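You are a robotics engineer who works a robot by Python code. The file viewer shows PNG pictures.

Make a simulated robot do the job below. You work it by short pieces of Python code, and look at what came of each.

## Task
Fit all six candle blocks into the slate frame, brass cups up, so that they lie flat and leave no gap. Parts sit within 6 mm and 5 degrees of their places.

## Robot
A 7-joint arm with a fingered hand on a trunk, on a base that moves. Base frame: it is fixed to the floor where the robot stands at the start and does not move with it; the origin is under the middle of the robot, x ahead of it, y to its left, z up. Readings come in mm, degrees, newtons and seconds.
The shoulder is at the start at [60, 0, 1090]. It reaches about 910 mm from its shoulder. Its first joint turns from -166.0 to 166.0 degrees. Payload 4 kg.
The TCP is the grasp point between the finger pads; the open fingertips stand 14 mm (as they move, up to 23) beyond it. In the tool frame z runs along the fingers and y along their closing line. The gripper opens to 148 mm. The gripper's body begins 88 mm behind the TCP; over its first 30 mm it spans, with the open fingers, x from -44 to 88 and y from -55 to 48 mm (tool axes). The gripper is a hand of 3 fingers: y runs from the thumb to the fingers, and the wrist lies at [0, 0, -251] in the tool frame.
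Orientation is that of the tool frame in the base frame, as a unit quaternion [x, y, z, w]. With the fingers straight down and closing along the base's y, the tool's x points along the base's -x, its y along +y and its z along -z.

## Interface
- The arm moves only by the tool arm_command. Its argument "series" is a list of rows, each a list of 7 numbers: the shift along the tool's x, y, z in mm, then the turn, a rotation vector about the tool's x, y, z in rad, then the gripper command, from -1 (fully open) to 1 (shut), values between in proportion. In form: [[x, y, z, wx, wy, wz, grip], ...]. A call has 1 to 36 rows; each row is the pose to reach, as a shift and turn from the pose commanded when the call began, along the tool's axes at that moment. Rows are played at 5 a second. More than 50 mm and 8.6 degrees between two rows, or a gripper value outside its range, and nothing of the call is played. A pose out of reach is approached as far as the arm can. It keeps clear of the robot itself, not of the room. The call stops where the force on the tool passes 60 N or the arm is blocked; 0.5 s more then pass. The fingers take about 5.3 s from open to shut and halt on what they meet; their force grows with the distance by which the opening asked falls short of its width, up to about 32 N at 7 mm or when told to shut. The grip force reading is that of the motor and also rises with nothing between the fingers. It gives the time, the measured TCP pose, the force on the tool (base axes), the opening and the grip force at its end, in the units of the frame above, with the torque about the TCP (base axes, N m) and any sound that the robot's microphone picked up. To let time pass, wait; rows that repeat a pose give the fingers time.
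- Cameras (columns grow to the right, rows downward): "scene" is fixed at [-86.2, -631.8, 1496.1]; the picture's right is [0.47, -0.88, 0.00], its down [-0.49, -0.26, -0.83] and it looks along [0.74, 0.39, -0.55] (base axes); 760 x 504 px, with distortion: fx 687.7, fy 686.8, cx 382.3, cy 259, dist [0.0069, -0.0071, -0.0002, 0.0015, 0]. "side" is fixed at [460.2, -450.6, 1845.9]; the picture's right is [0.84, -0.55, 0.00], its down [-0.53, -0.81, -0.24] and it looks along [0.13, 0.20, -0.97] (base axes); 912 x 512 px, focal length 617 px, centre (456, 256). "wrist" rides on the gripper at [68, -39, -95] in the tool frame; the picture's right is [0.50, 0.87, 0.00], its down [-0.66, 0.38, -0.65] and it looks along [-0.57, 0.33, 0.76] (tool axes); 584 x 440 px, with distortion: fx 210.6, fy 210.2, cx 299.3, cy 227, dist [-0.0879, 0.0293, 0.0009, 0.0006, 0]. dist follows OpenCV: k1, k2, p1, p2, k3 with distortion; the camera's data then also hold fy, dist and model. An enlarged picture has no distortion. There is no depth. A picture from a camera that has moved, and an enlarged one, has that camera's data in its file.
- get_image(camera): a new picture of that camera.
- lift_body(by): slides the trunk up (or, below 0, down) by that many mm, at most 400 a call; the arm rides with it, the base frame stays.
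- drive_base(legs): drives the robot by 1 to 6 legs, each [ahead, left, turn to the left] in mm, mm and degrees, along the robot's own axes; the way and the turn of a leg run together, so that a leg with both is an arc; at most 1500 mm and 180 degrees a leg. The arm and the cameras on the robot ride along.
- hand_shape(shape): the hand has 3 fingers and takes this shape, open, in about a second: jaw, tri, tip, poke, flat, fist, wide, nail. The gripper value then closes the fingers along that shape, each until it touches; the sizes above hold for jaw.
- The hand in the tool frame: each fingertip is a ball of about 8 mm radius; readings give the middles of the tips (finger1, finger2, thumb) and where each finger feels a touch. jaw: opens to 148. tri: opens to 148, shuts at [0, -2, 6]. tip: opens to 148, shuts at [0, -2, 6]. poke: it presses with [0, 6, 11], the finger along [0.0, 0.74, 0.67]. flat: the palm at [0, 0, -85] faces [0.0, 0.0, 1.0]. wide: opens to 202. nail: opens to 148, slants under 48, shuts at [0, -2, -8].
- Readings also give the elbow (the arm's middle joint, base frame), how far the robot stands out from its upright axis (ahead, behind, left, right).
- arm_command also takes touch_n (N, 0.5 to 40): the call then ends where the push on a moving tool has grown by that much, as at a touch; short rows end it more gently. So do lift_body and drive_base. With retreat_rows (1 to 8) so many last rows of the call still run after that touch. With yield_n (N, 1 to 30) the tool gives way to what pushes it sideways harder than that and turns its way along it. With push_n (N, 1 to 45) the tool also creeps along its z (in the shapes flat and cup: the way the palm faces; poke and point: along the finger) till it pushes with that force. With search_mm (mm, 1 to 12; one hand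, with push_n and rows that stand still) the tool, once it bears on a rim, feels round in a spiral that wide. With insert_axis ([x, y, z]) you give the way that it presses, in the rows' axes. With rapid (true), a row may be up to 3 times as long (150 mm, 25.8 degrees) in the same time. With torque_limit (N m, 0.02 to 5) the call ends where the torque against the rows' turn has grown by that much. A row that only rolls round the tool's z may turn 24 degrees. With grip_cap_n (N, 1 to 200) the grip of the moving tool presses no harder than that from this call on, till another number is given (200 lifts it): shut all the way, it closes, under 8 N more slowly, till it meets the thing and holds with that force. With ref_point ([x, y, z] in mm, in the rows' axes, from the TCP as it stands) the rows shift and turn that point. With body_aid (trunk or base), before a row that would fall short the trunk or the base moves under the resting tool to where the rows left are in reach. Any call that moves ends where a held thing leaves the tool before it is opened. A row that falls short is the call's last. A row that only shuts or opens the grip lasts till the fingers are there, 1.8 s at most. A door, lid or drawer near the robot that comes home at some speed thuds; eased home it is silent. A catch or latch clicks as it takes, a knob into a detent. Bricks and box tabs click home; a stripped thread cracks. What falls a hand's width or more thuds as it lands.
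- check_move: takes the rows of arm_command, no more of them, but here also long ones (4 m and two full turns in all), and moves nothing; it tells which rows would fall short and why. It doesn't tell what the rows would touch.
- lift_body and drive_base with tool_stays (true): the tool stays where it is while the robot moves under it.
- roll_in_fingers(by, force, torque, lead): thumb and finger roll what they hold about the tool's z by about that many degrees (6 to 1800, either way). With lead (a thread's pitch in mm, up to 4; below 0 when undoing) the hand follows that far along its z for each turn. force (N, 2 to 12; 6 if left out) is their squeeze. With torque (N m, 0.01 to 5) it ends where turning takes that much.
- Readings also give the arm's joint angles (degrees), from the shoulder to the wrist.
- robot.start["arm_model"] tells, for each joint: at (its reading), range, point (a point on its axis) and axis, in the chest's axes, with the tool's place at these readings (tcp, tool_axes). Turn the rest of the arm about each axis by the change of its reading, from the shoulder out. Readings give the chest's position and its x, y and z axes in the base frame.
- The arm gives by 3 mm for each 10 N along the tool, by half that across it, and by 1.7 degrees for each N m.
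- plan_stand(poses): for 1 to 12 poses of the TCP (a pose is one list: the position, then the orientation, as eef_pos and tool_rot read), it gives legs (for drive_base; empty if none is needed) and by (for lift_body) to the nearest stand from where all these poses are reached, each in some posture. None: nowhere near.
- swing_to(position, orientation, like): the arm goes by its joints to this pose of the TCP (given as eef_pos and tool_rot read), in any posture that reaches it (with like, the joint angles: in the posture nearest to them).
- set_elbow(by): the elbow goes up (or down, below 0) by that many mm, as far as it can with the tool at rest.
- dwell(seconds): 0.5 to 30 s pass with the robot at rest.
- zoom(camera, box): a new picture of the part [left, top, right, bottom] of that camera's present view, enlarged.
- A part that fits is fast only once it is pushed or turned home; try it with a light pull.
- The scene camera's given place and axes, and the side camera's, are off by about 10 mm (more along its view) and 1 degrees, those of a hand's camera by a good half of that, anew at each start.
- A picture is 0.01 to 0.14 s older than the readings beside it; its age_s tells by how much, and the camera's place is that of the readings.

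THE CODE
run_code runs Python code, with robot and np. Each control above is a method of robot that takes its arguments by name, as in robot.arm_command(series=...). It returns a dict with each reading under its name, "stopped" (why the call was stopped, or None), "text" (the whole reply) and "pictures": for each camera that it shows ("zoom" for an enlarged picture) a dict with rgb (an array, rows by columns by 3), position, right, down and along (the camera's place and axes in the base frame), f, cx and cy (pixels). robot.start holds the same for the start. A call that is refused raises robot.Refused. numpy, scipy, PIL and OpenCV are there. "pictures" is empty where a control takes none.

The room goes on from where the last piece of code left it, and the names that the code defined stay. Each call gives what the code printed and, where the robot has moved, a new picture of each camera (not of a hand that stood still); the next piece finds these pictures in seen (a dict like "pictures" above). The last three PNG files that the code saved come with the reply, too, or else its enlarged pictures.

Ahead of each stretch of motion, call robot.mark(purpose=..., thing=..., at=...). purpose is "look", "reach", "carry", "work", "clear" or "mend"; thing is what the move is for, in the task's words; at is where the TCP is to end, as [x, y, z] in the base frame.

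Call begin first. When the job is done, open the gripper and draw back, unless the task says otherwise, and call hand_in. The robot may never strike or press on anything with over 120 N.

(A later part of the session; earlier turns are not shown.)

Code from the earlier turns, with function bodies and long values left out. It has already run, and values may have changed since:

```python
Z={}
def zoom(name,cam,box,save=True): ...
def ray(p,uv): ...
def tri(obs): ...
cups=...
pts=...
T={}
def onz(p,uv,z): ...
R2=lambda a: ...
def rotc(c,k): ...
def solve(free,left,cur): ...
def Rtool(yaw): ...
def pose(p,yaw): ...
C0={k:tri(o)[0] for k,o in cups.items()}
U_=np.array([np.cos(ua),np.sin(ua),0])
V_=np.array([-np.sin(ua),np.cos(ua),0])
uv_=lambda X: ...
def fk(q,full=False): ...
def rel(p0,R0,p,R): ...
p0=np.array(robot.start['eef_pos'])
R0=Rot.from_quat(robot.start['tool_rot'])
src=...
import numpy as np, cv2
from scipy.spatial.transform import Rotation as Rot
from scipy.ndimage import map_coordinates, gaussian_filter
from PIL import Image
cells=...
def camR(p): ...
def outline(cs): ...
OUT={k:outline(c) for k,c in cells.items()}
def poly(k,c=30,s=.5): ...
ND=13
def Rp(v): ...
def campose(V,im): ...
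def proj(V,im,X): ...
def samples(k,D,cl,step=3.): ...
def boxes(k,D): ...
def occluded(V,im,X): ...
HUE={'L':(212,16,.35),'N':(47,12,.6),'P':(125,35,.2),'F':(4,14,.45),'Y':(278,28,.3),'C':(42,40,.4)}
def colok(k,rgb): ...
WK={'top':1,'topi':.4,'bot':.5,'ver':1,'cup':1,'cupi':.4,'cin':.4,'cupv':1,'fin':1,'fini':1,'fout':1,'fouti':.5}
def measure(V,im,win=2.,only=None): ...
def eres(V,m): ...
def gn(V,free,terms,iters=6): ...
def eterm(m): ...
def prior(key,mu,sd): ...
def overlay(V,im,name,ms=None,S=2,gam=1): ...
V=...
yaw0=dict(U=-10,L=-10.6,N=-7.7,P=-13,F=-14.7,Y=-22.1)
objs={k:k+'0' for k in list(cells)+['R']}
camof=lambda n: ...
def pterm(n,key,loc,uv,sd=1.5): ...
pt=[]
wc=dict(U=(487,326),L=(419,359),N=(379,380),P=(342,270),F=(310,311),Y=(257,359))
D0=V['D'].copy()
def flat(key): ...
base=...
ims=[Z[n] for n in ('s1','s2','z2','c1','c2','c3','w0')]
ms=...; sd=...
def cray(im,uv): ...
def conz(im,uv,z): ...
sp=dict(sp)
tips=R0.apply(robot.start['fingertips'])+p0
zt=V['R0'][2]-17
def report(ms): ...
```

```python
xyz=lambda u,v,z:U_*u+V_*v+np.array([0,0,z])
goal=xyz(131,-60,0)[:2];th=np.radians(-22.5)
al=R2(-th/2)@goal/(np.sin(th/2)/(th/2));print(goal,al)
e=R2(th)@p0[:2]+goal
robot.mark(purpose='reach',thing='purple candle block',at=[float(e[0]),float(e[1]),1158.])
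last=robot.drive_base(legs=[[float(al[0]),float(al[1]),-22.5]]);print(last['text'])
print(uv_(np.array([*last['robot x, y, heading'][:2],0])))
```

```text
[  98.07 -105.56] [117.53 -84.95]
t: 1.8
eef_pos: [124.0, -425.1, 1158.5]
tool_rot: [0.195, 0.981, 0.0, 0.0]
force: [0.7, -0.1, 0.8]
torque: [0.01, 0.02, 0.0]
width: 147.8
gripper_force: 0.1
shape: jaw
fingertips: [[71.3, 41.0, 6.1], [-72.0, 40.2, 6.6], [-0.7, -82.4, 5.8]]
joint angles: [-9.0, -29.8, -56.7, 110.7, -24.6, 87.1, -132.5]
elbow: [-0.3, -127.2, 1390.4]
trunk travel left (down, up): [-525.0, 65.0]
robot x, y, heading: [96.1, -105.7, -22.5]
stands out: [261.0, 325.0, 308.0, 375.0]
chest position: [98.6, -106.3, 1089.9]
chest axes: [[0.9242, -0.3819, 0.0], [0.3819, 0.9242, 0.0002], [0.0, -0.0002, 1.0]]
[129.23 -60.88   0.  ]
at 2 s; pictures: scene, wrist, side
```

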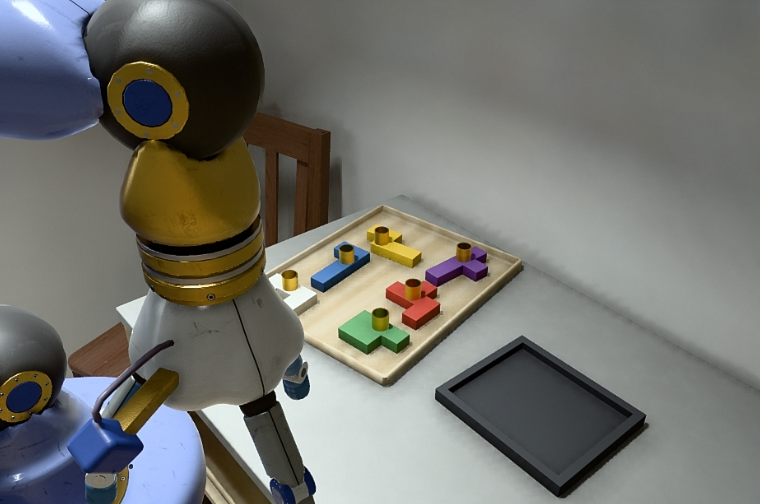

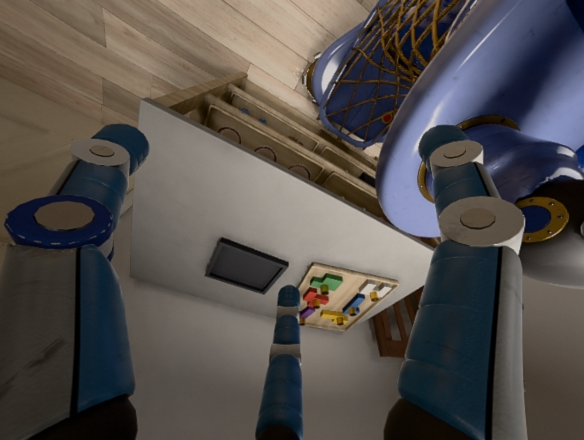

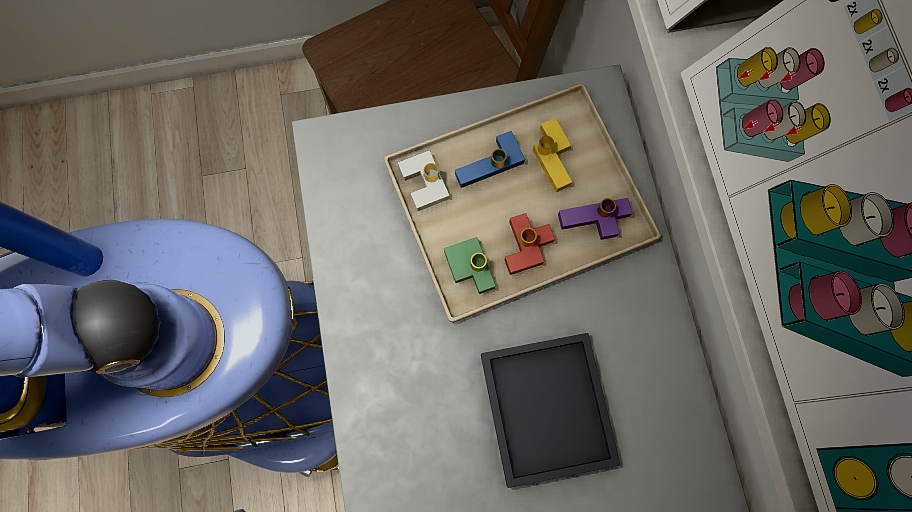

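```python
def q2R(q): return Rot.from_quat(q)
# nominal camera mount from the start
w=robot.start['pictures']['wrist'];Rcm=R0.inv().as_matrix()@camR(w);pcm=R0.inv().apply(w['position']-p0);print(pcm,Rcm.T)
posekeys={};POSES={}
def snap(name,cam,box,use=None,save=False):
    W,H={'wrist':(584,440),'scene':(760,504),'side':(912,512)}[cam]
    b=np.array(box,float);b[[0,2]]+=max(0,-b[0])-max(0,b[2]-W);b[[1,3]]+=max(0,-b[1])-max(0,b[3]-H)
    b=[int(round(x)) for x in np.clip(b,0,[W,H,W,H])]
    p=robot.zoom(camera=cam,box=b)['pictures']['zoom'];Z[name]=p
    p['R']=camR(p);p['corr']=[cam];p['objs']=dict(objs)
    if cam=='wrist':
        key='e%.1f'%last['t'];p['corr']=[cam,key];p['pk']=key
        Rt=p['R']@Rcm.T;pt_=np.array(p['position'])-Rt@pcm
        if key not in V: V[key]=np.zeros(6);POSES[key]=(pt_,Rt)
    if save: Image.fromarray(p['rgb']).save(name+'.png')
    return p
def poseprior(key):
    # noise of the reading, about the TCP
    l=-Rcm.T@pcm
    return ([key],lambda V:np.r_[(V[key][:3]+np.cross(np.radians(V[key][3:]),l))/.35,V[key][3:]/.04],0)
V['e0']=np.zeros(6);POSES['e0']=(p0,R0.as_matrix());Z['w0']['corr']=['wrist','e0']
ims.append(snap('w2','wrist',[195,200,405,358]))
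def bundle(wins=(3,1.5,.8),extra=[]):
    global ms,sd
    for win in wins:
        ms=[m for im in ims for m in measure(V,im,win)]
        terms=base+[eterm(m) for m in ms]+extra
        free=list(dict.fromkeys(k for t in terms for k in t[0]))
        sd=gn(V,free,terms+[poseprior(k) for k in POSES if k in free],6)
    for k in free: print(k,V[k],sd[k])
bundle((5,2,.8))
def Rg(psi,lean=0,az=180):
    a=np.radians(az-22.5);return Rot.from_rotvec(np.radians(lean)*np.array([-np.sin(a),np.cos(a),0]))*Rtool(psi-22.5)
gw=lambda w:float(np.clip(1-2*w/148,-1,1))
def cur(): return np.array(last['eef_pos']),q2R(last['tool_rot'])
def sh(): return np.array(last['chest position'])+60*U_
def wd(p,R): return np.linalg.norm(p+R.apply([0,0,-251])-sh())
RY=Rg(-23,13.5,187)
pY=V['Y0'][:3]+[0,0,14]-RY.apply([0,0,6]);hY=pY+[0,0,50]-14*U_
print(wd(pY,RY),wd(hY,RY))
p,R=cur()
print(robot.check_move(series=[rel(p,R,hY,RY)+[gw(50)],rel(p,R,pY,RY)+[gw(50)]])['text'])
```

```text
[ 68.2 -39.1 -94.8] [[ 0.5   0.87 -0.  ]
 [-0.66  0.38 -0.65]
 [-0.57  0.33  0.76]]
D [30.1   0.6  19.29 12.74 24.49  0.65 10.89 76.04 91.01 11.72 12.   18.    0.25] [0.2  0.06 0.2  0.09 0.18 0.2  0.09 0.5  0.6  0.13 1.   1.   0.18]
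side [-0.8   6.7  -5.91  0.24 -0.09  0.14] [4.23 3.76 4.67 0.08 0.1  0.26]
scene [  5.11  -5.56 -12.57   0.17   0.73  -0.13] [2.53 3.3  3.23 0.03 0.22 0.15]
wrist [ 4.23 -0.53  6.09  0.15  0.03 -0.27] [1.87 2.69 3.81 0.05 0.18 0.2 ]
R0 [ 579.97 -526.28  860.6    -0.     -0.01  -22.47] [5.1  3.92 5.42 0.03 0.03 0.27]
U0 [ 634.58 -102.91  865.57    0.01   -0.    -10.61] [5.47 4.22 5.41 0.03 0.03 0.29]
zt [865.56] [5.41]
L0 [ 743.81 -143.67  865.56    0.     -0.01  -10.9 ] [6.12 4.58 5.41 0.03 0.03 0.28]
N0 [ 824.19 -168.06  865.55   -0.     -0.     -7.66] [6.61 4.89 5.41 0.03 0.03 0.28]
P0 [ 614.83 -275.33  865.57   -0.     -0.    -13.46] [5.24 3.88 5.41 0.03 0.03 0.29]
F0 [ 705.84 -285.04  865.56   -0.     -0.    -14.77] [5.81 4.26 5.41 0.03 0.03 0.28]
Y0 [ 843.79 -314.49  865.56   -0.     -0.    -22.18] [6.69 4.85 5.41 0.03 0.03 0.28]
e0 [-0.    0.09 -0.21 -0.03  0.    0.02] [0.36 0.34 0.33 0.03 0.04 0.03]
e1.8 [ 0.04 -0.09  0.23  0.03 -0.   -0.02] [0.36 0.34 0.33 0.03 0.04 0.03]
655.4008021602526 646.5614100266314
every row is in reach
fingertips at the last pose, as now bent (base frame): [[825.0, -235.0, 870.0], [921.0, -335.0, 899.0], [787.0, -372.0, 870.0]]
at 2 s; pictures: scene, wrist, side, 030_zoom.png
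```

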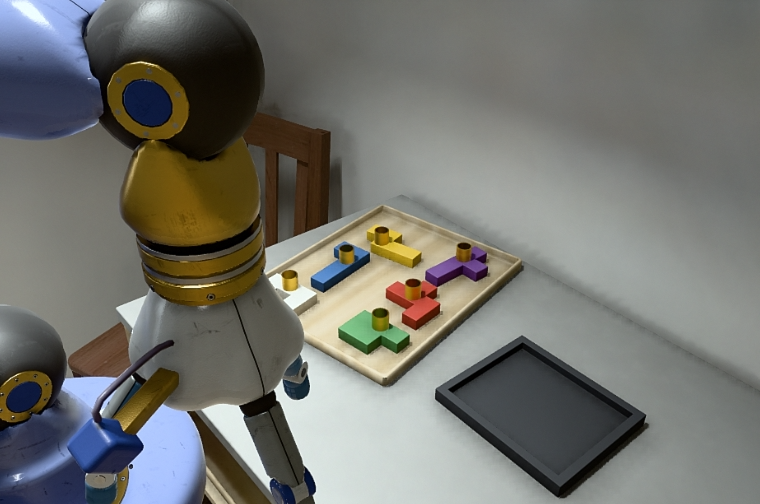

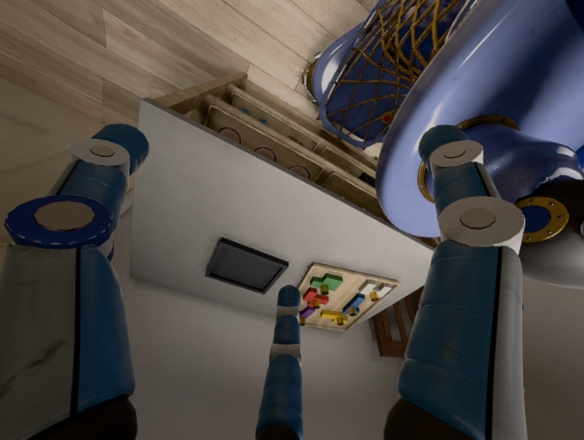

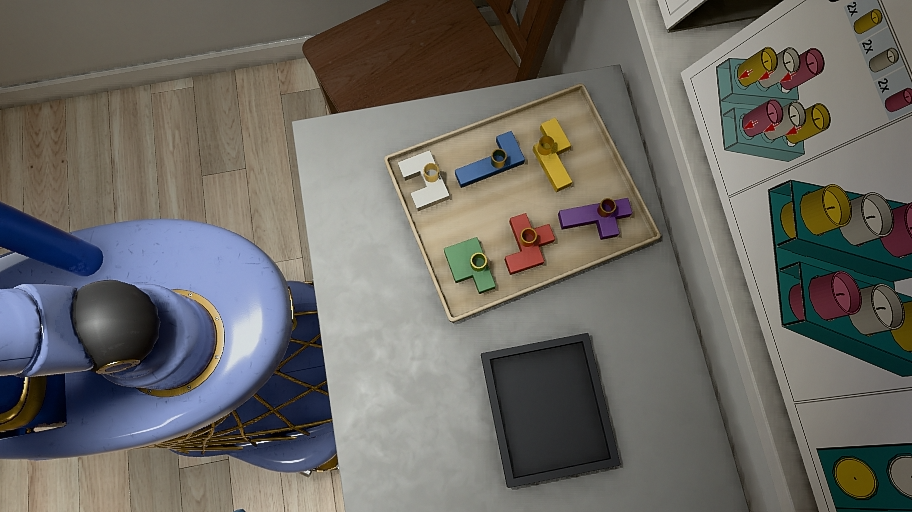

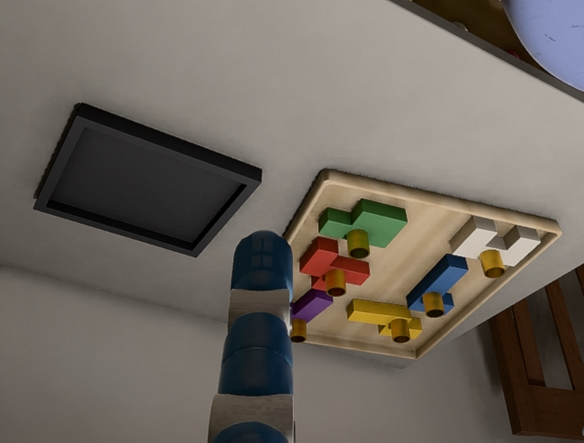

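```python
def path(p1,R1,g,c1=None,c2=None,turn=None,vmax=42,wmax=7.6,rs=(0,1),start=None,acc=3.):
    pa,Ra=start or cur();p1=np.array(p1,float)
    c1=pa+(p1-pa)/3 if c1 is None else pa+np.array(c1);c2=p1+(pa-p1)/3 if c2 is None else p1+np.array(c2)
    dR=R1*Ra.inv();q=dR.as_quat();yaw=np.degrees(2*np.arctan2(q[2],q[3]));yaw=(yaw-(turn or 0)+180)%360-180+(turn or 0)
    tilt=(Rot.from_euler('z',-yaw,degrees=True)*dR).as_rotvec()
    s=np.linspace(0,1,401)[:,None];P=(1-s)**3*pa+3*s*(1-s)**2*c1+3*s*s*(1-s)*c2+s**3*p1
    r=np.clip((s[:,0]-rs[0])/(rs[1]-rs[0]),0,1)
    if rs!=(0,1): r=r*r*(3-2*r)
    ang=np.hypot(yaw,np.degrees(np.linalg.norm(tilt)))
    cost=np.r_[0,np.cumsum(np.maximum(np.linalg.norm(np.diff(P,axis=0),axis=1)/vmax,np.diff(r)*ang/wmax)+1e-9)]
    n=1
    while True:
        k=np.arange(n);v=np.minimum(1,np.minimum(k+.8,n-k-.4)/acc)
        if v.sum()>=cost[-1]:break
        n+=1
    c=np.cumsum(v)/v.sum()*cost[-1];rows=[];W=[]
    for x in c:
        pp=np.array([np.interp(x,cost,P[:,i]) for i in range(3)]);rr=np.interp(x,cost,r)
        RR=Rot.from_euler('z',yaw*rr,degrees=True)*Rot.from_rotvec(tilt*rr)*Ra
        rows.append([float(a) for a in rel(pa,Ra,pp,RR)]+[float(g)]);W.append((pp,RR))
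    return rows,W
def brief(r):
    print('\n'.join(l for l in r['text'].split('\n') if not l.startswith(('shape','stands','chest axes','robot x','trunk'))))
def run(rows,**kw):
    global last
    last=robot.arm_command(series=rows,**kw);brief(last);return last
rows,W=path(hY,RY,gw(46),c2=[-190,-30,50])
print(len(rows),[round(wd(*w)) for w in W])
ck=robot.check_move(series=rows)['text'];print(ck)
if ck.startswith('every'):
    robot.mark(purpose='reach',thing='purple candle block',at=[float(x) for x in pY])
    run(rows);print(hY,RY.as_quat())
```

```text
21 [433, 424, 413, 404, 399, 397, 398, 403, 411, 422, 437, 454, 474, 495, 519, 544, 571, 599, 625, 641, 647]
every row is in reach
fingertips at the last pose, as now bent (base frame): [[812.0, -229.0, 920.0], [908.0, -330.0, 949.0], [774.0, -366.0, 920.0]]
t: 7.0
eef_pos: [830.4, -309.4, 934.8]
tool_rot: [0.382, 0.917, 0.013, 0.116]
force: [-0.1, -0.5, -0.5]
torque: [0.0, 0.0, -0.06]
width: 45.9
gripper_force: 0.1
fingertips: [[26.8, 15.9, 5.2], [-26.1, 15.2, 5.7], [0.2, -31.0, 5.7]]
joint angles: [-17.7, 66.2, -33.0, 38.1, 32.6, 67.8, -70.0]
elbow: [471.6, -176.8, 1199.3]
joints allow a turn about the tool's z of: [250.0, -110.0]
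chest position: [98.6, -105.8, 1089.5]
[ 829.51 -308.76  935.4 ] [0.38 0.92 0.01 0.12]
at 7 s; pictures: scene, wrist, side
```

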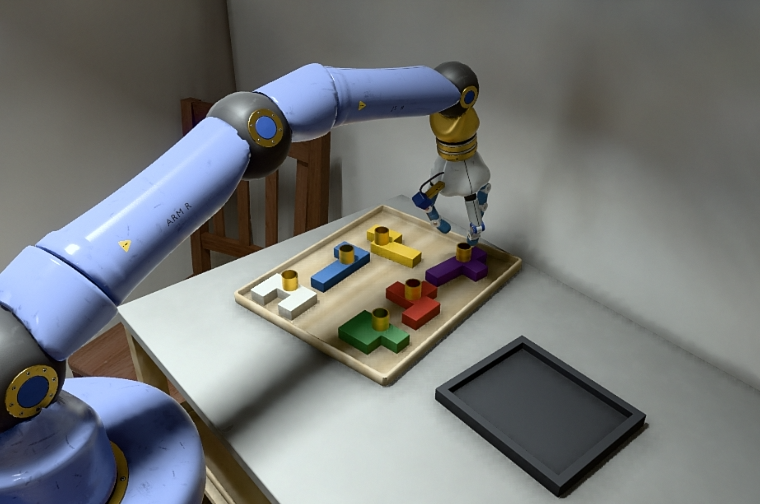

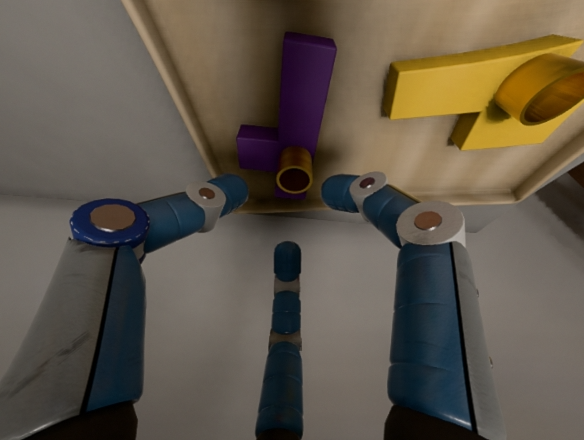

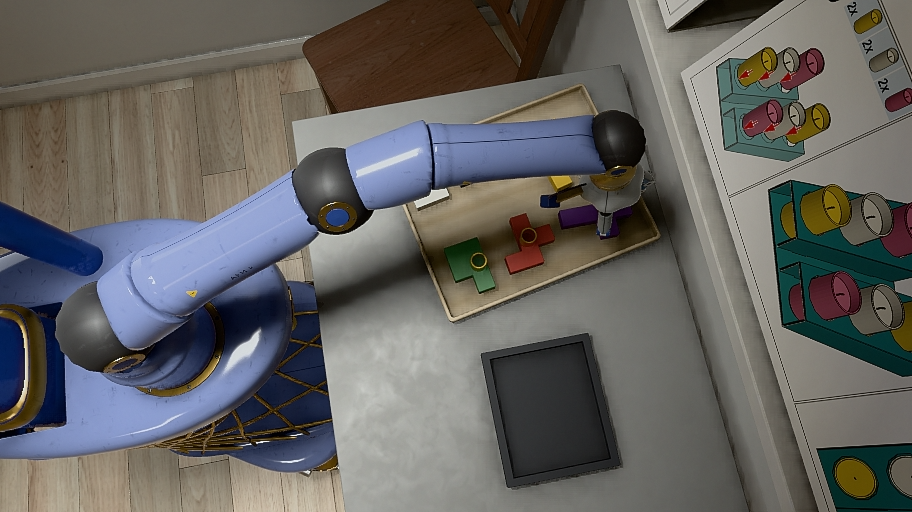

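```python
a=snap('w3','wrist',[160,20,420,216]);b=snap('w4','wrist',[360,10,584,179]);c=snap('c5','scene',[385,170,545,276],save=True)
overlay(V,a,'o1');overlay(V,b,'o2')
p,R=cur();print(proj(V,c,R.apply(last['fingertips'])+p)[0],proj(V,a,R.apply(last['fingertips'])+p)[0]*2)
```

```text
[[269.76 274.86]
 [411.15 230.21]
 [393.77 332.43]] [[ 799.79  796.81]
 [ 591.62 1039.6 ]
 [ 369.19  790.15]]
at 7 s; pictures: c5.png, o1.png, o2.png
```

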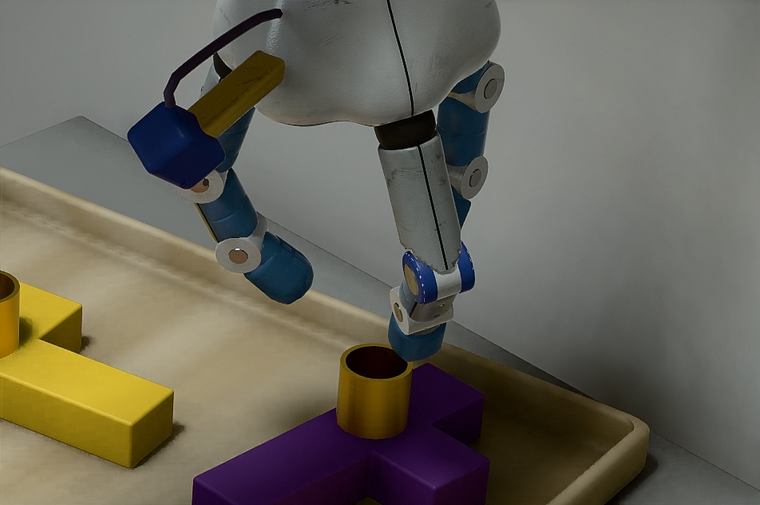

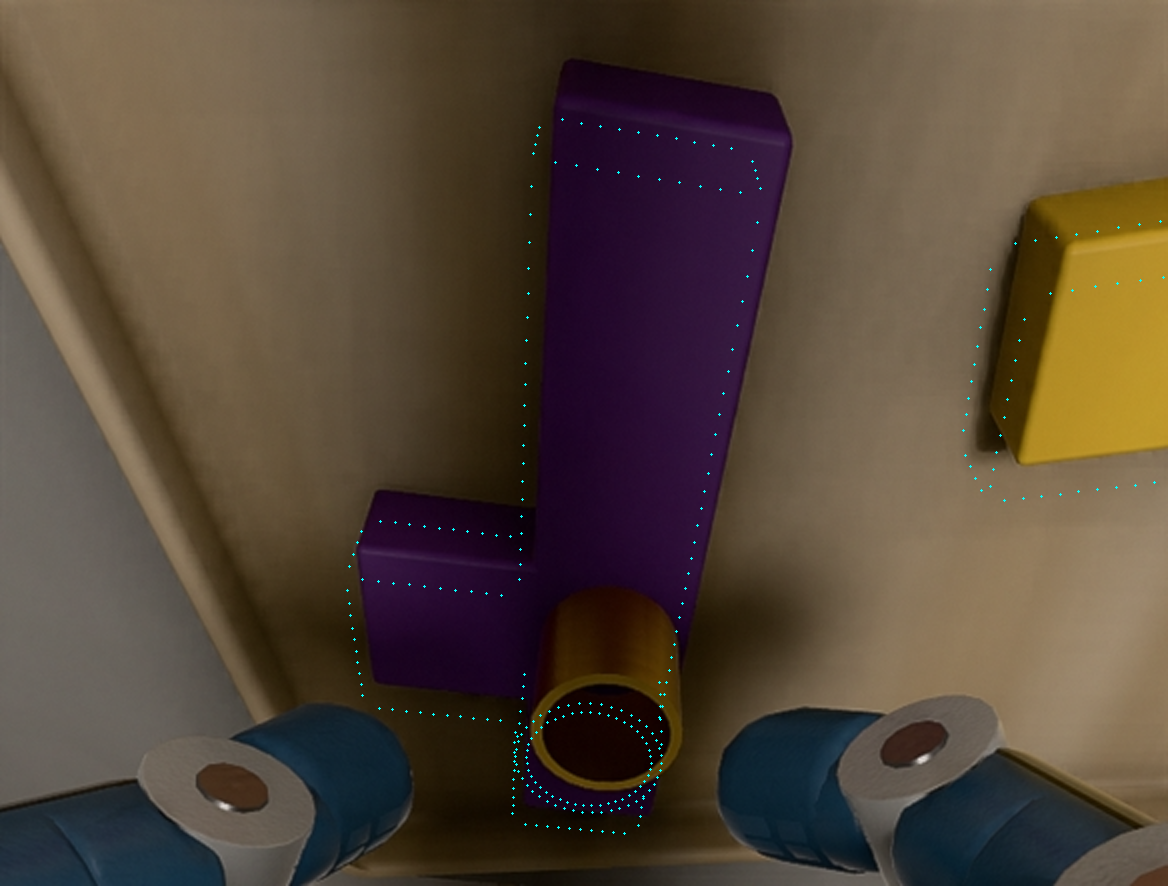

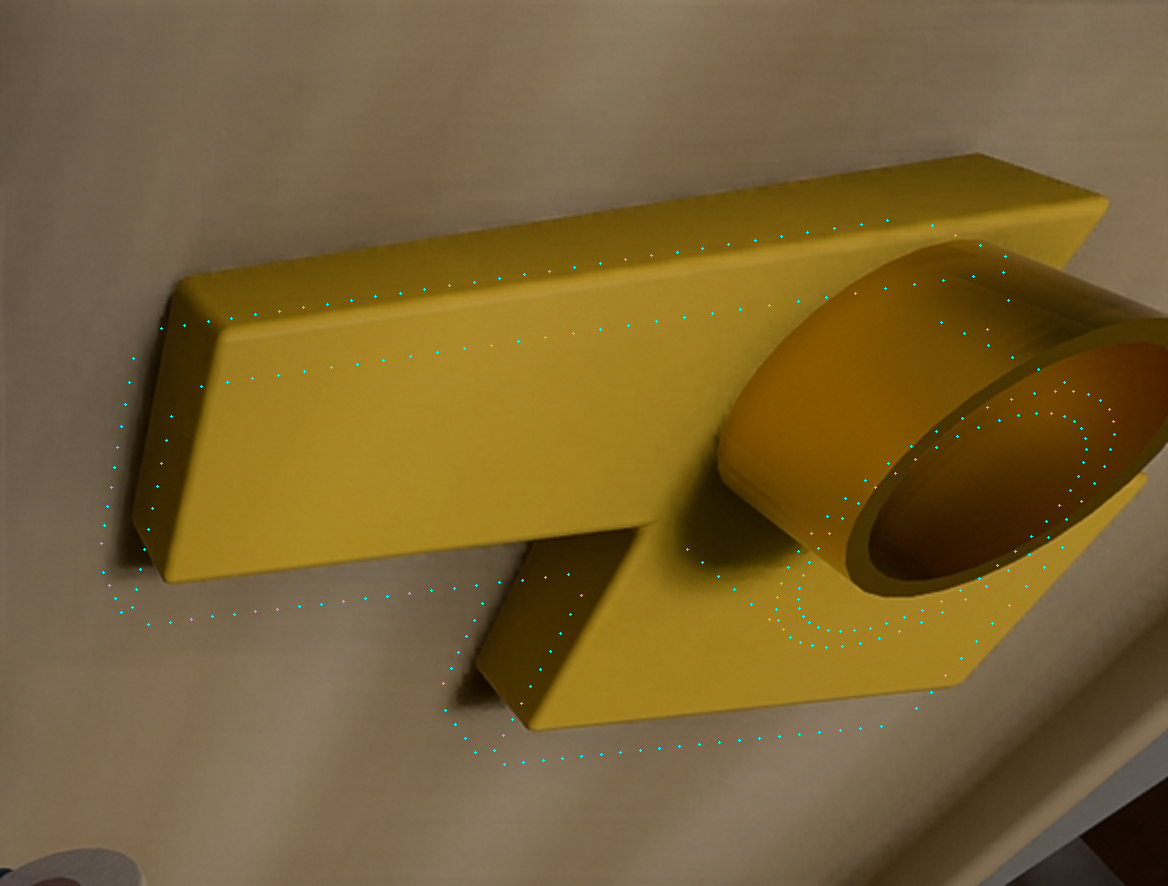

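```python
cpt=lambda x,y,z=0:(lambda D:[x,y,z])
pt=[pterm('w3','Y0',lambda D:[0,0,D[4]],(303.5,367)),pterm('w3','Y0',cpt(-74.4,-14.4),(277,52)),pterm('w3','Y0',cpt(-74.4,14.4),(396,68)),pterm('w3','Y0',cpt(-14.4,-44.4),(179,273)),pterm('w3','Y0',cpt(14.4,-44.4),(187,341)),
pterm('w4','N0',cpt(-14.4,-74.4),(111,163)),pterm('w4','N0',cpt(14.4,-74.4),(83,291)),pterm('w4','N0',cpt(44.4,-14.4),(265,365)),pterm('w4','N0',cpt(-14.4,14.4),(556,98))]
def tipterm(n,tip,uv,s):
    im=Z[n];pt_,Rt=POSES[im['corr'][1]];X=Rt@np.array(tip)+pt_;im2=dict(im,corr=['wrist'])
    return (['wrist'],lambda V:(proj(V,im2,X)[0][0]-uv)/np.array(s),0)
Z['w1']['corr']=['wrist','e0']
tipt=[tipterm('w3',last['fingertips'][0],(395,387),(4,8)),tipterm('w3',last['fingertips'][2],(171,387),(4,8)),tipterm('w0',robot.start['fingertips'][1],(538.5,326),(2,6))]
base+=tipt
terms=base+[eterm(m) for m in ms]+[(a,b,0) for a,b,c in pt]+[poseprior(k) for k in POSES]
gn(V,list(V),terms,8)
ims+=[Z['w3'],Z['w4']]
bundle((1.5,.8));report([m for m in ms if m['im'] in ()] )
overlay(V,Z['w3'],'o1',ms);overlay(V,Z['w4'],'o2',ms)
p,R=cur();print(proj(V,Z['c5'],R.apply(last['fingertips'])+p)[0],proj(V,Z['w3'],R.apply(last['fingertips'])+p)[0]*2)
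```

```text
D [30.    0.58 19.24 12.72 24.42  0.72 10.85 75.8  90.73 11.69 12.   18.    0.25] [0.04 0.05 0.14 0.03 0.08 0.17 0.05 0.09 0.11 0.1  1.   1.   0.18]
side [-2.35  2.67 -0.86  0.23 -0.18 -0.09] [1.56 1.37 1.31 0.07 0.08 0.07]
scene [ 3.7  -5.79 -7.17  0.15  0.53 -0.26] [0.92 1.23 1.23 0.03 0.06 0.04]
wrist [ 6.68  0.53  9.39  0.19  0.21 -0.42] [0.44 0.97 1.47 0.04 0.05 0.05]
R0 [ 580.79 -520.38  859.52   -0.     -0.01  -22.22] [0.93 0.51 1.5  0.03 0.03 0.07]
U0 [633.45 -98.03 864.47   0.01  -0.   -10.38] [1.27 0.6  1.49 0.03 0.03 0.13]
zt [864.46] [1.49]
L0 [ 742.5  -138.22  864.46    0.     -0.01  -10.67] [1.27 0.62 1.49 0.03 0.03 0.1 ]
N0 [ 822.71 -162.22  864.44   -0.      0.     -7.41] [1.27 0.66 1.49 0.03 0.03 0.09]
P0 [ 614.49 -270.01  864.47    0.     -0.    -13.23] [1.11 0.54 1.49 0.03 0.03 0.14]
F0 [ 705.26 -279.32  864.46   -0.     -0.    -14.53] [1.13 0.57 1.49 0.03 0.03 0.11]
Y0 [ 842.89 -308.12  864.47   -0.     -0.    -21.95] [1.16 0.64 1.49 0.03 0.03 0.09]
e0 [-0.16  0.12 -0.23 -0.03 -0.02  0.01] [0.34 0.32 0.3  0.03 0.03 0.03]
e1.8 [ 0.21 -0.24  0.18  0.03  0.02 -0.04] [0.34 0.31 0.31 0.03 0.03 0.03]
e7.0 [-0.04  0.06  0.03  0.    0.01  0.03] [0.35 0.33 0.34 0.04 0.04 0.03]

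[[287.51 274.77]
 [429.76 230.18]
 [412.25 332.9 ]] [[ 782.73  784.27]
 [ 572.19 1035.42]
 [ 338.56  776.16]]
at 7 s; pictures: o1.png, o2.png
```

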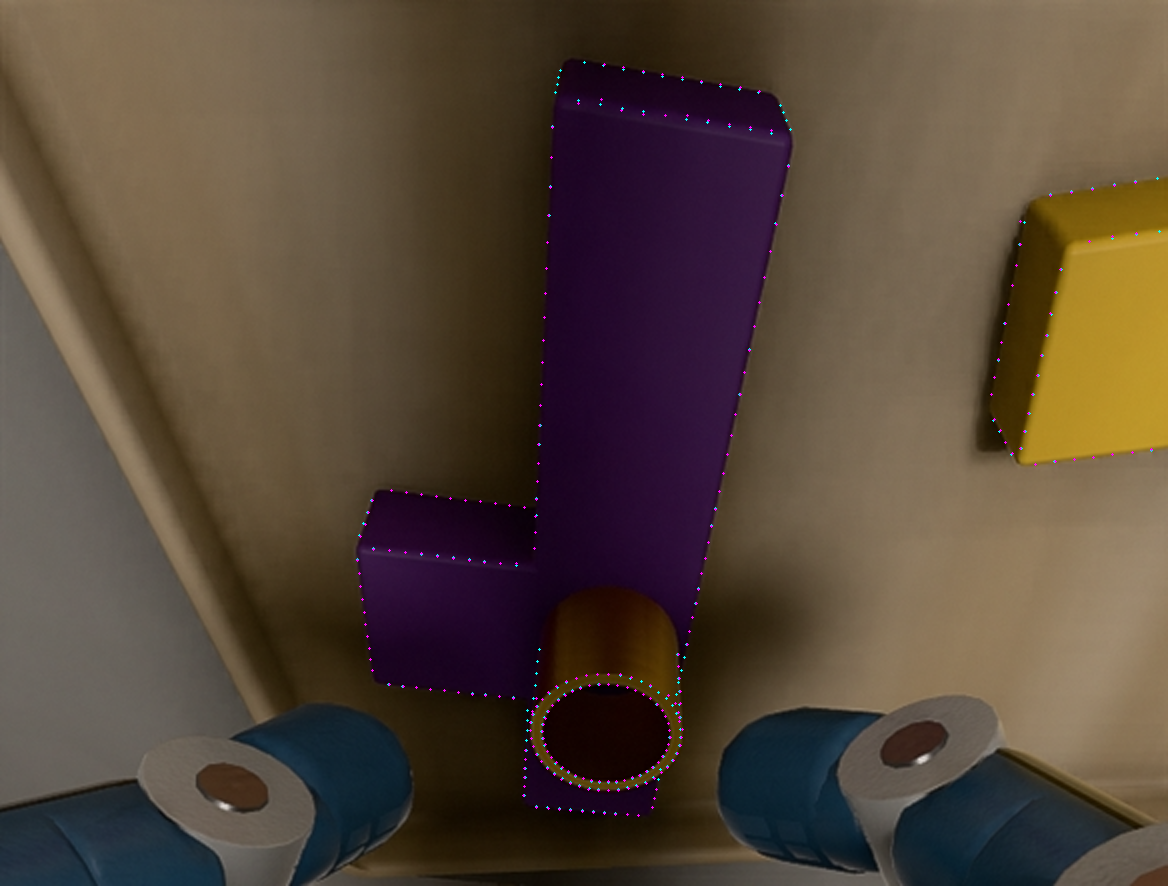

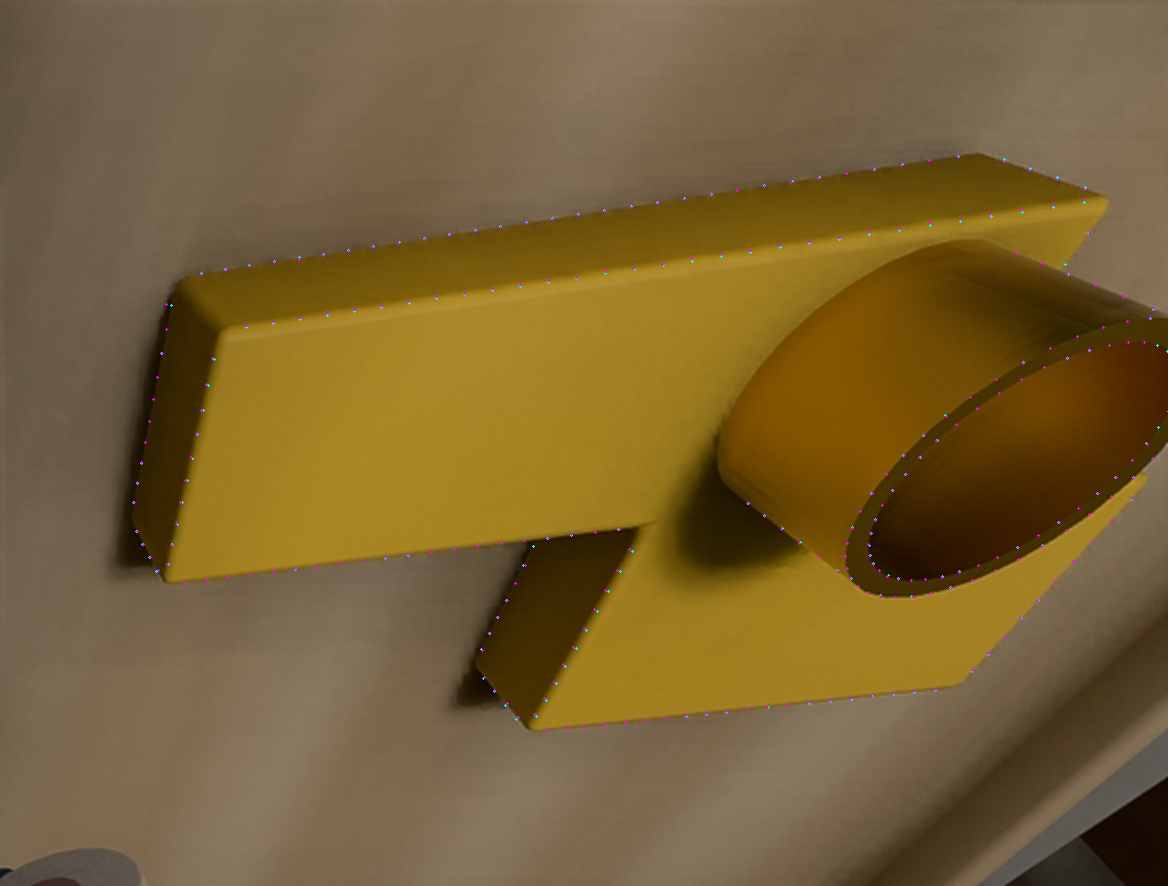

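```python
pY=V['Y0'][:3]+[0,0,14.5]-RY.apply([0,0,6]);print(pY,wd(pY,RY))
robot.mark(purpose='reach',thing='purple candle block',at=[float(x) for x in pY])
p,R=cur();d=pY-p
rows,W=path(pY,RY,gw(42),c1=[d[0]*.9,d[1]*.9,-10],c2=[0,0,28],vmax=12,acc=1.5)
r=run(rows,touch_n=5)
a=snap('w5','wrist',[150,50,430,261]);overlay(V,a,'o1');snap('c6','scene',[395,190,535,283],save=True);
```

```text
[ 841.54 -307.74  884.8 ] 653.0248869082602
t: 9.6
eef_pos: [842.3, -306.5, 884.5]
tool_rot: [0.385, 0.915, 0.016, 0.118]
force: [-0.5, -0.2, 0.6]
torque: [0.0, -0.03, 0.0]
width: 42.4
gripper_force: 0.0
fingertips: [[25.7, 15.1, 4.5], [-25.3, 14.1, 5.9], [-0.3, -28.8, 6.4]]
joint angles: [-16.7, 72.0, -31.6, 34.5, 32.8, 64.7, -68.3]
elbow: [478.8, -180.1, 1163.5]
joints allow a turn about the tool's z of: [240.0, -110.0]
chest position: [99.0, -106.3, 1089.8]
at 10 s; pictures: scene, wrist, side, o1.png, c6.png
```

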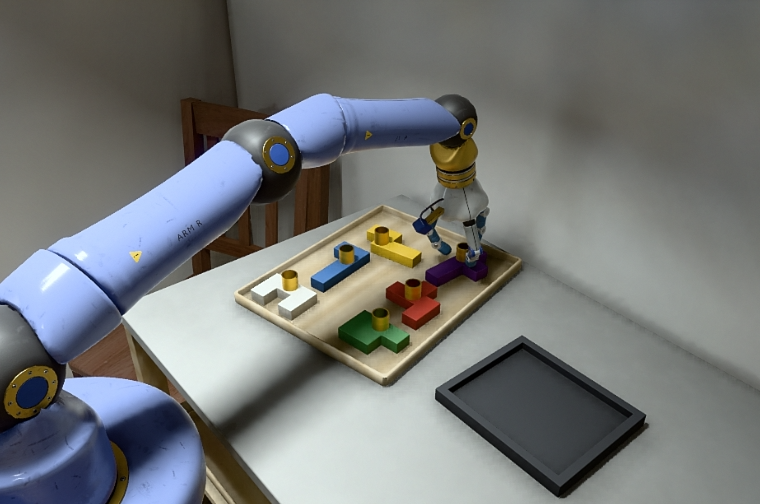

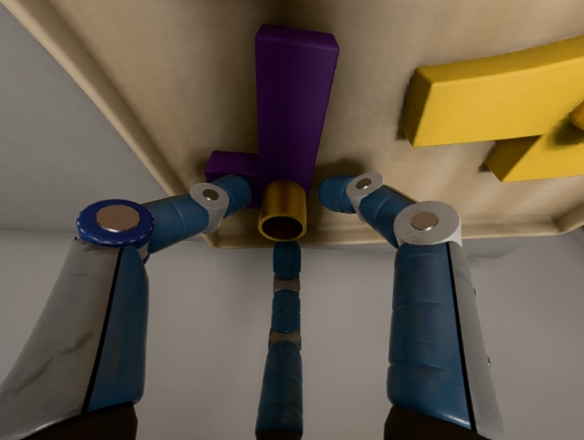

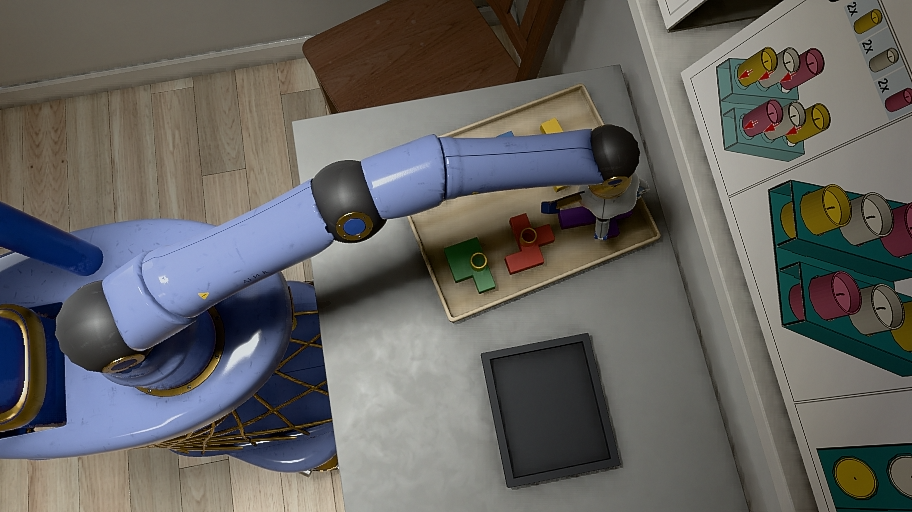

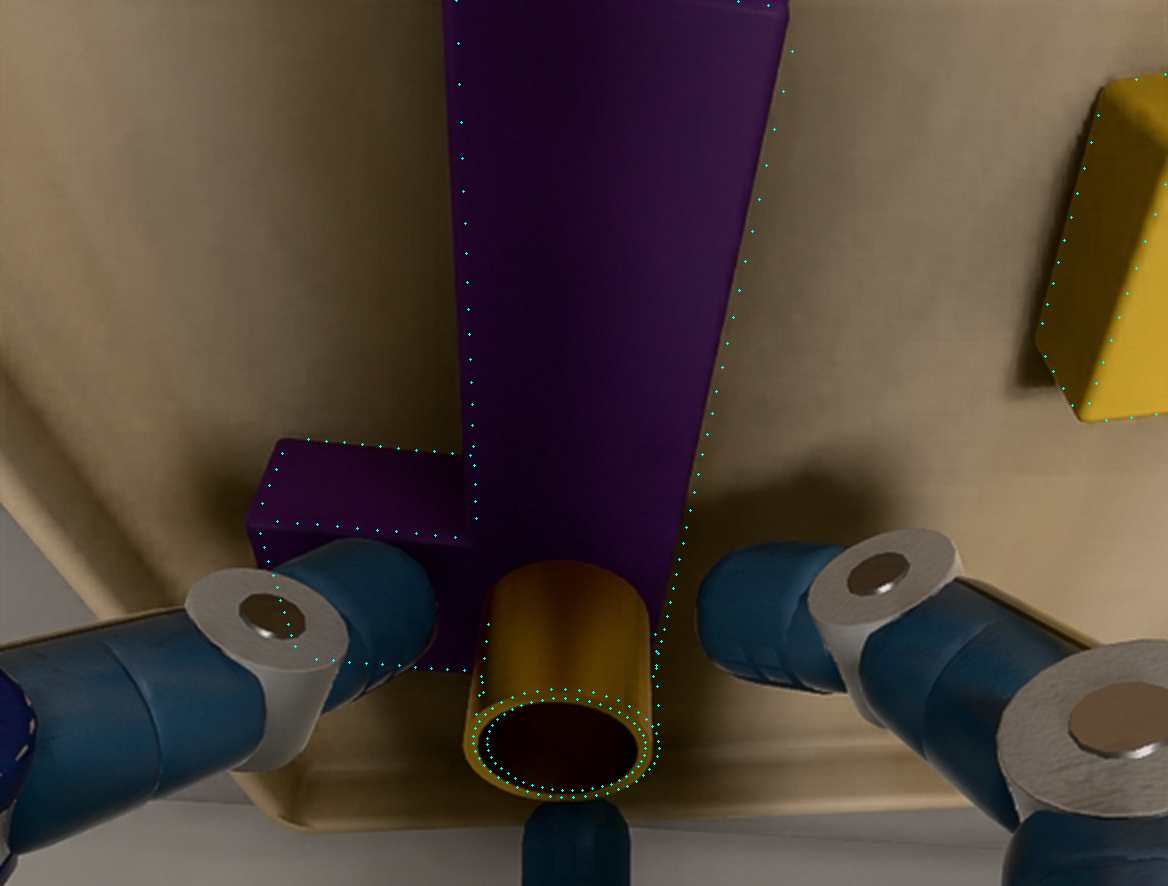

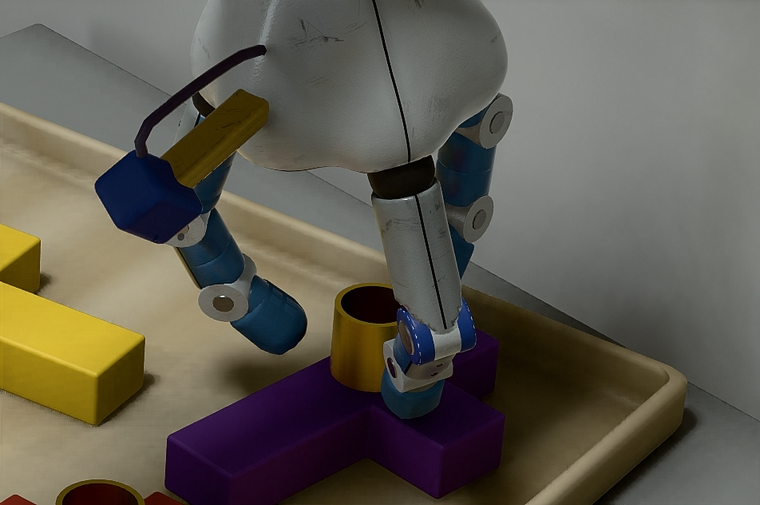

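```python
def poseprior(key):
    l=-Rcm.T@pcm
    return ([key],lambda V:np.r_[(V[key][:3]+np.cross(np.radians(V[key][3:]),l))/.6,V[key][3:]/.2],0)
ims+=[Z['w5'],snap('w6','wrist',[370,20,584,181])]
bundle((2,.8))
def truetool(im):
    p,R=campose(V,im);c=V['wrist'];Rn=R@Rot.from_rotvec(np.radians(c[3:])).as_matrix().T;pn=p-Rn@c[:3];Rt=Rn@Rcm.T
    return pn-Rt@pcm,Rot.from_matrix(Rt)
for n in ('w3','w5'):
    pt_,Rt=truetool(Z[n]);pm,Rm=POSES[Z[n]['pk']]
    print(n,'seen',pt_,np.degrees((Rt*RY.inv()).as_rotvec()),'read',pm,np.degrees((Rot.from_matrix(Rm)*RY.inv()).as_rotvec()))
print(np.array(rows[-1][:3]),np.degrees(RY.apply(rows[-1][3:6])),RY.apply(rows[-1][:3]))
overlay(V,Z['w5'],'o1',ms)
```

```text
D [29.98  0.58 19.19 12.72 24.4   0.67 10.83 75.73 90.64 11.68 12.   18.    0.26] [0.04 0.04 0.14 0.03 0.08 0.17 0.05 0.1  0.12 0.1  1.   1.   0.18]
side [-2.67  3.21 -0.69  0.25 -0.16 -0.03] [1.66 1.41 1.46 0.07 0.08 0.08]
scene [ 3.12 -5.98 -6.76  0.17  0.57 -0.22] [1.08 1.25 1.5  0.03 0.08 0.05]
wrist [ 6.69  0.75  9.55  0.17  0.2  -0.34] [0.52 1.03 1.68 0.11 0.11 0.11]
R0 [ 580.47 -520.35  860.24   -0.     -0.01  -22.28] [1.13 0.58 1.55 0.03 0.03 0.09]
U0 [633.55 -98.45 865.2    0.01  -0.   -10.44] [1.55 0.68 1.53 0.03 0.03 0.14]
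zt [865.19] [1.53]
L0 [ 742.48 -138.71  865.19    0.     -0.01  -10.73] [1.54 0.7  1.53 0.03 0.03 0.11]
N0 [ 822.62 -162.76  865.17    0.      0.     -7.47] [1.54 0.74 1.53 0.03 0.03 0.11]
P0 [ 614.41 -270.28  865.2     0.     -0.    -13.29] [1.35 0.6  1.53 0.03 0.03 0.15]
F0 [ 705.09 -279.66  865.19   -0.     -0.    -14.59] [1.37 0.63 1.53 0.03 0.03 0.13]
Y0 [ 842.57 -308.57  865.2     0.     -0.    -22.  ] [1.39 0.73 1.53 0.03 0.03 0.11]
e0 [-0.19  0.26 -0.31 -0.04 -0.05 -0.02] [0.61 0.56 0.48 0.11 0.11 0.1 ]
e1.8 [ 0.29 -0.27  0.2   0.02  0.01 -0.1 ] [0.61 0.54 0.5  0.11 0.11 0.1 ]
e7.0 [-0.69  0.25 -0.4   0.03  0.03  0.03] [0.49 0.49 0.43 0.13 0.12 0.1 ]
e9.6 [ 0.49 -0.26  0.46  0.03  0.04 -0.02] [0.5  0.51 0.44 0.16 0.12 0.1 ]
w3 seen [ 831.17 -309.17  934.88] [-0.02  0.2   0.33] read [ 831.53 -308.62  934.5 ] [-0.07  0.18  0.32]
w5 seen [ 842.25 -306.6   885.44] [ 0.15 -0.13 -0.19] read [ 841.92 -307.08  885.97] [ 0.14 -0.16 -0.23]
[ 3.71  3.32 51.01] [ 0.2  -0.16 -0.24] [ 11.28   1.78 -49.96]
at 10 s; pictures: o1.png
```

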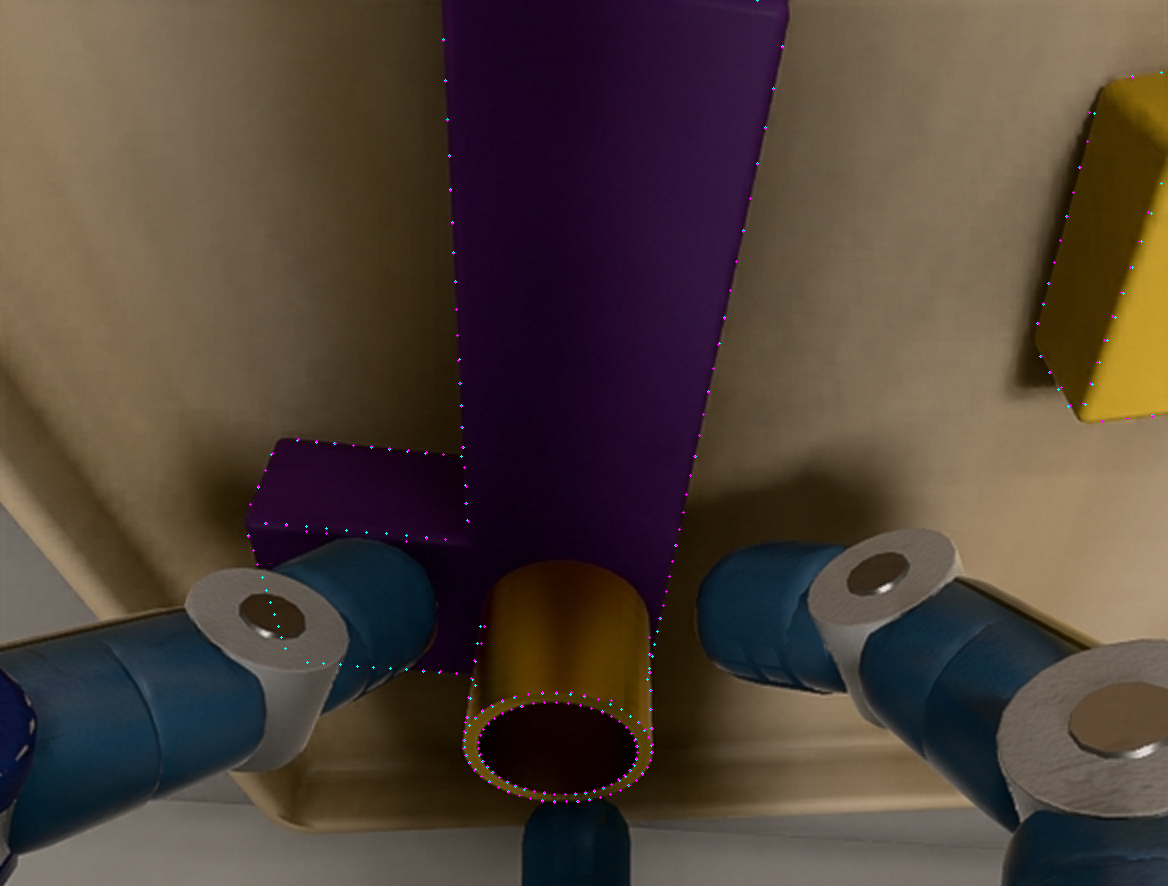

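```python
def poseprior(key):
    l=-Rcm.T@pcm
    return ([key],lambda V:np.r_[(V[key][:3]+np.cross(np.radians(V[key][3:]),l))/.55,V[key][3:]/.06],0)
r=run([[0,0,0,0,0,0,1.]],grip_cap_n=16)
a=snap('w7','wrist',[130,15,460,264]);overlay(V,a,'o1');b=snap('c7','scene',[395,200,535,293]);overlay(V,b,'o2')
```

```text
t: 11.1
eef_pos: [842.2, -306.2, 884.8]
tool_rot: [0.385, 0.915, 0.016, 0.118]
force: [0.8, 0.5, -1.3]
mean force: [-0.12, -0.17, 0.18]
torque: [0.02, -0.01, -0.01]
width: 21.4
gripper_force: 16.3
fingertips: [[16.3, 10.1, 4.8], [-16.4, 8.5, 5.3], [0.2, -14.7, 4.9]]
touch: [[11.4, 6.9, 5.0], [-11.3, 7.4, 4.5], [0.5, -10.1, 5.7]]
joint angles: [-16.7, 72.0, -31.6, 34.4, 32.8, 64.8, -68.3]
elbow: [480.7, -180.1, 1166.7]
joints allow a turn about the tool's z of: [240.0, -110.0]
chest position: [98.9, -106.3, 1089.8]
at 11 s; pictures: scene, wrist, side, o1.png, o2.png
```

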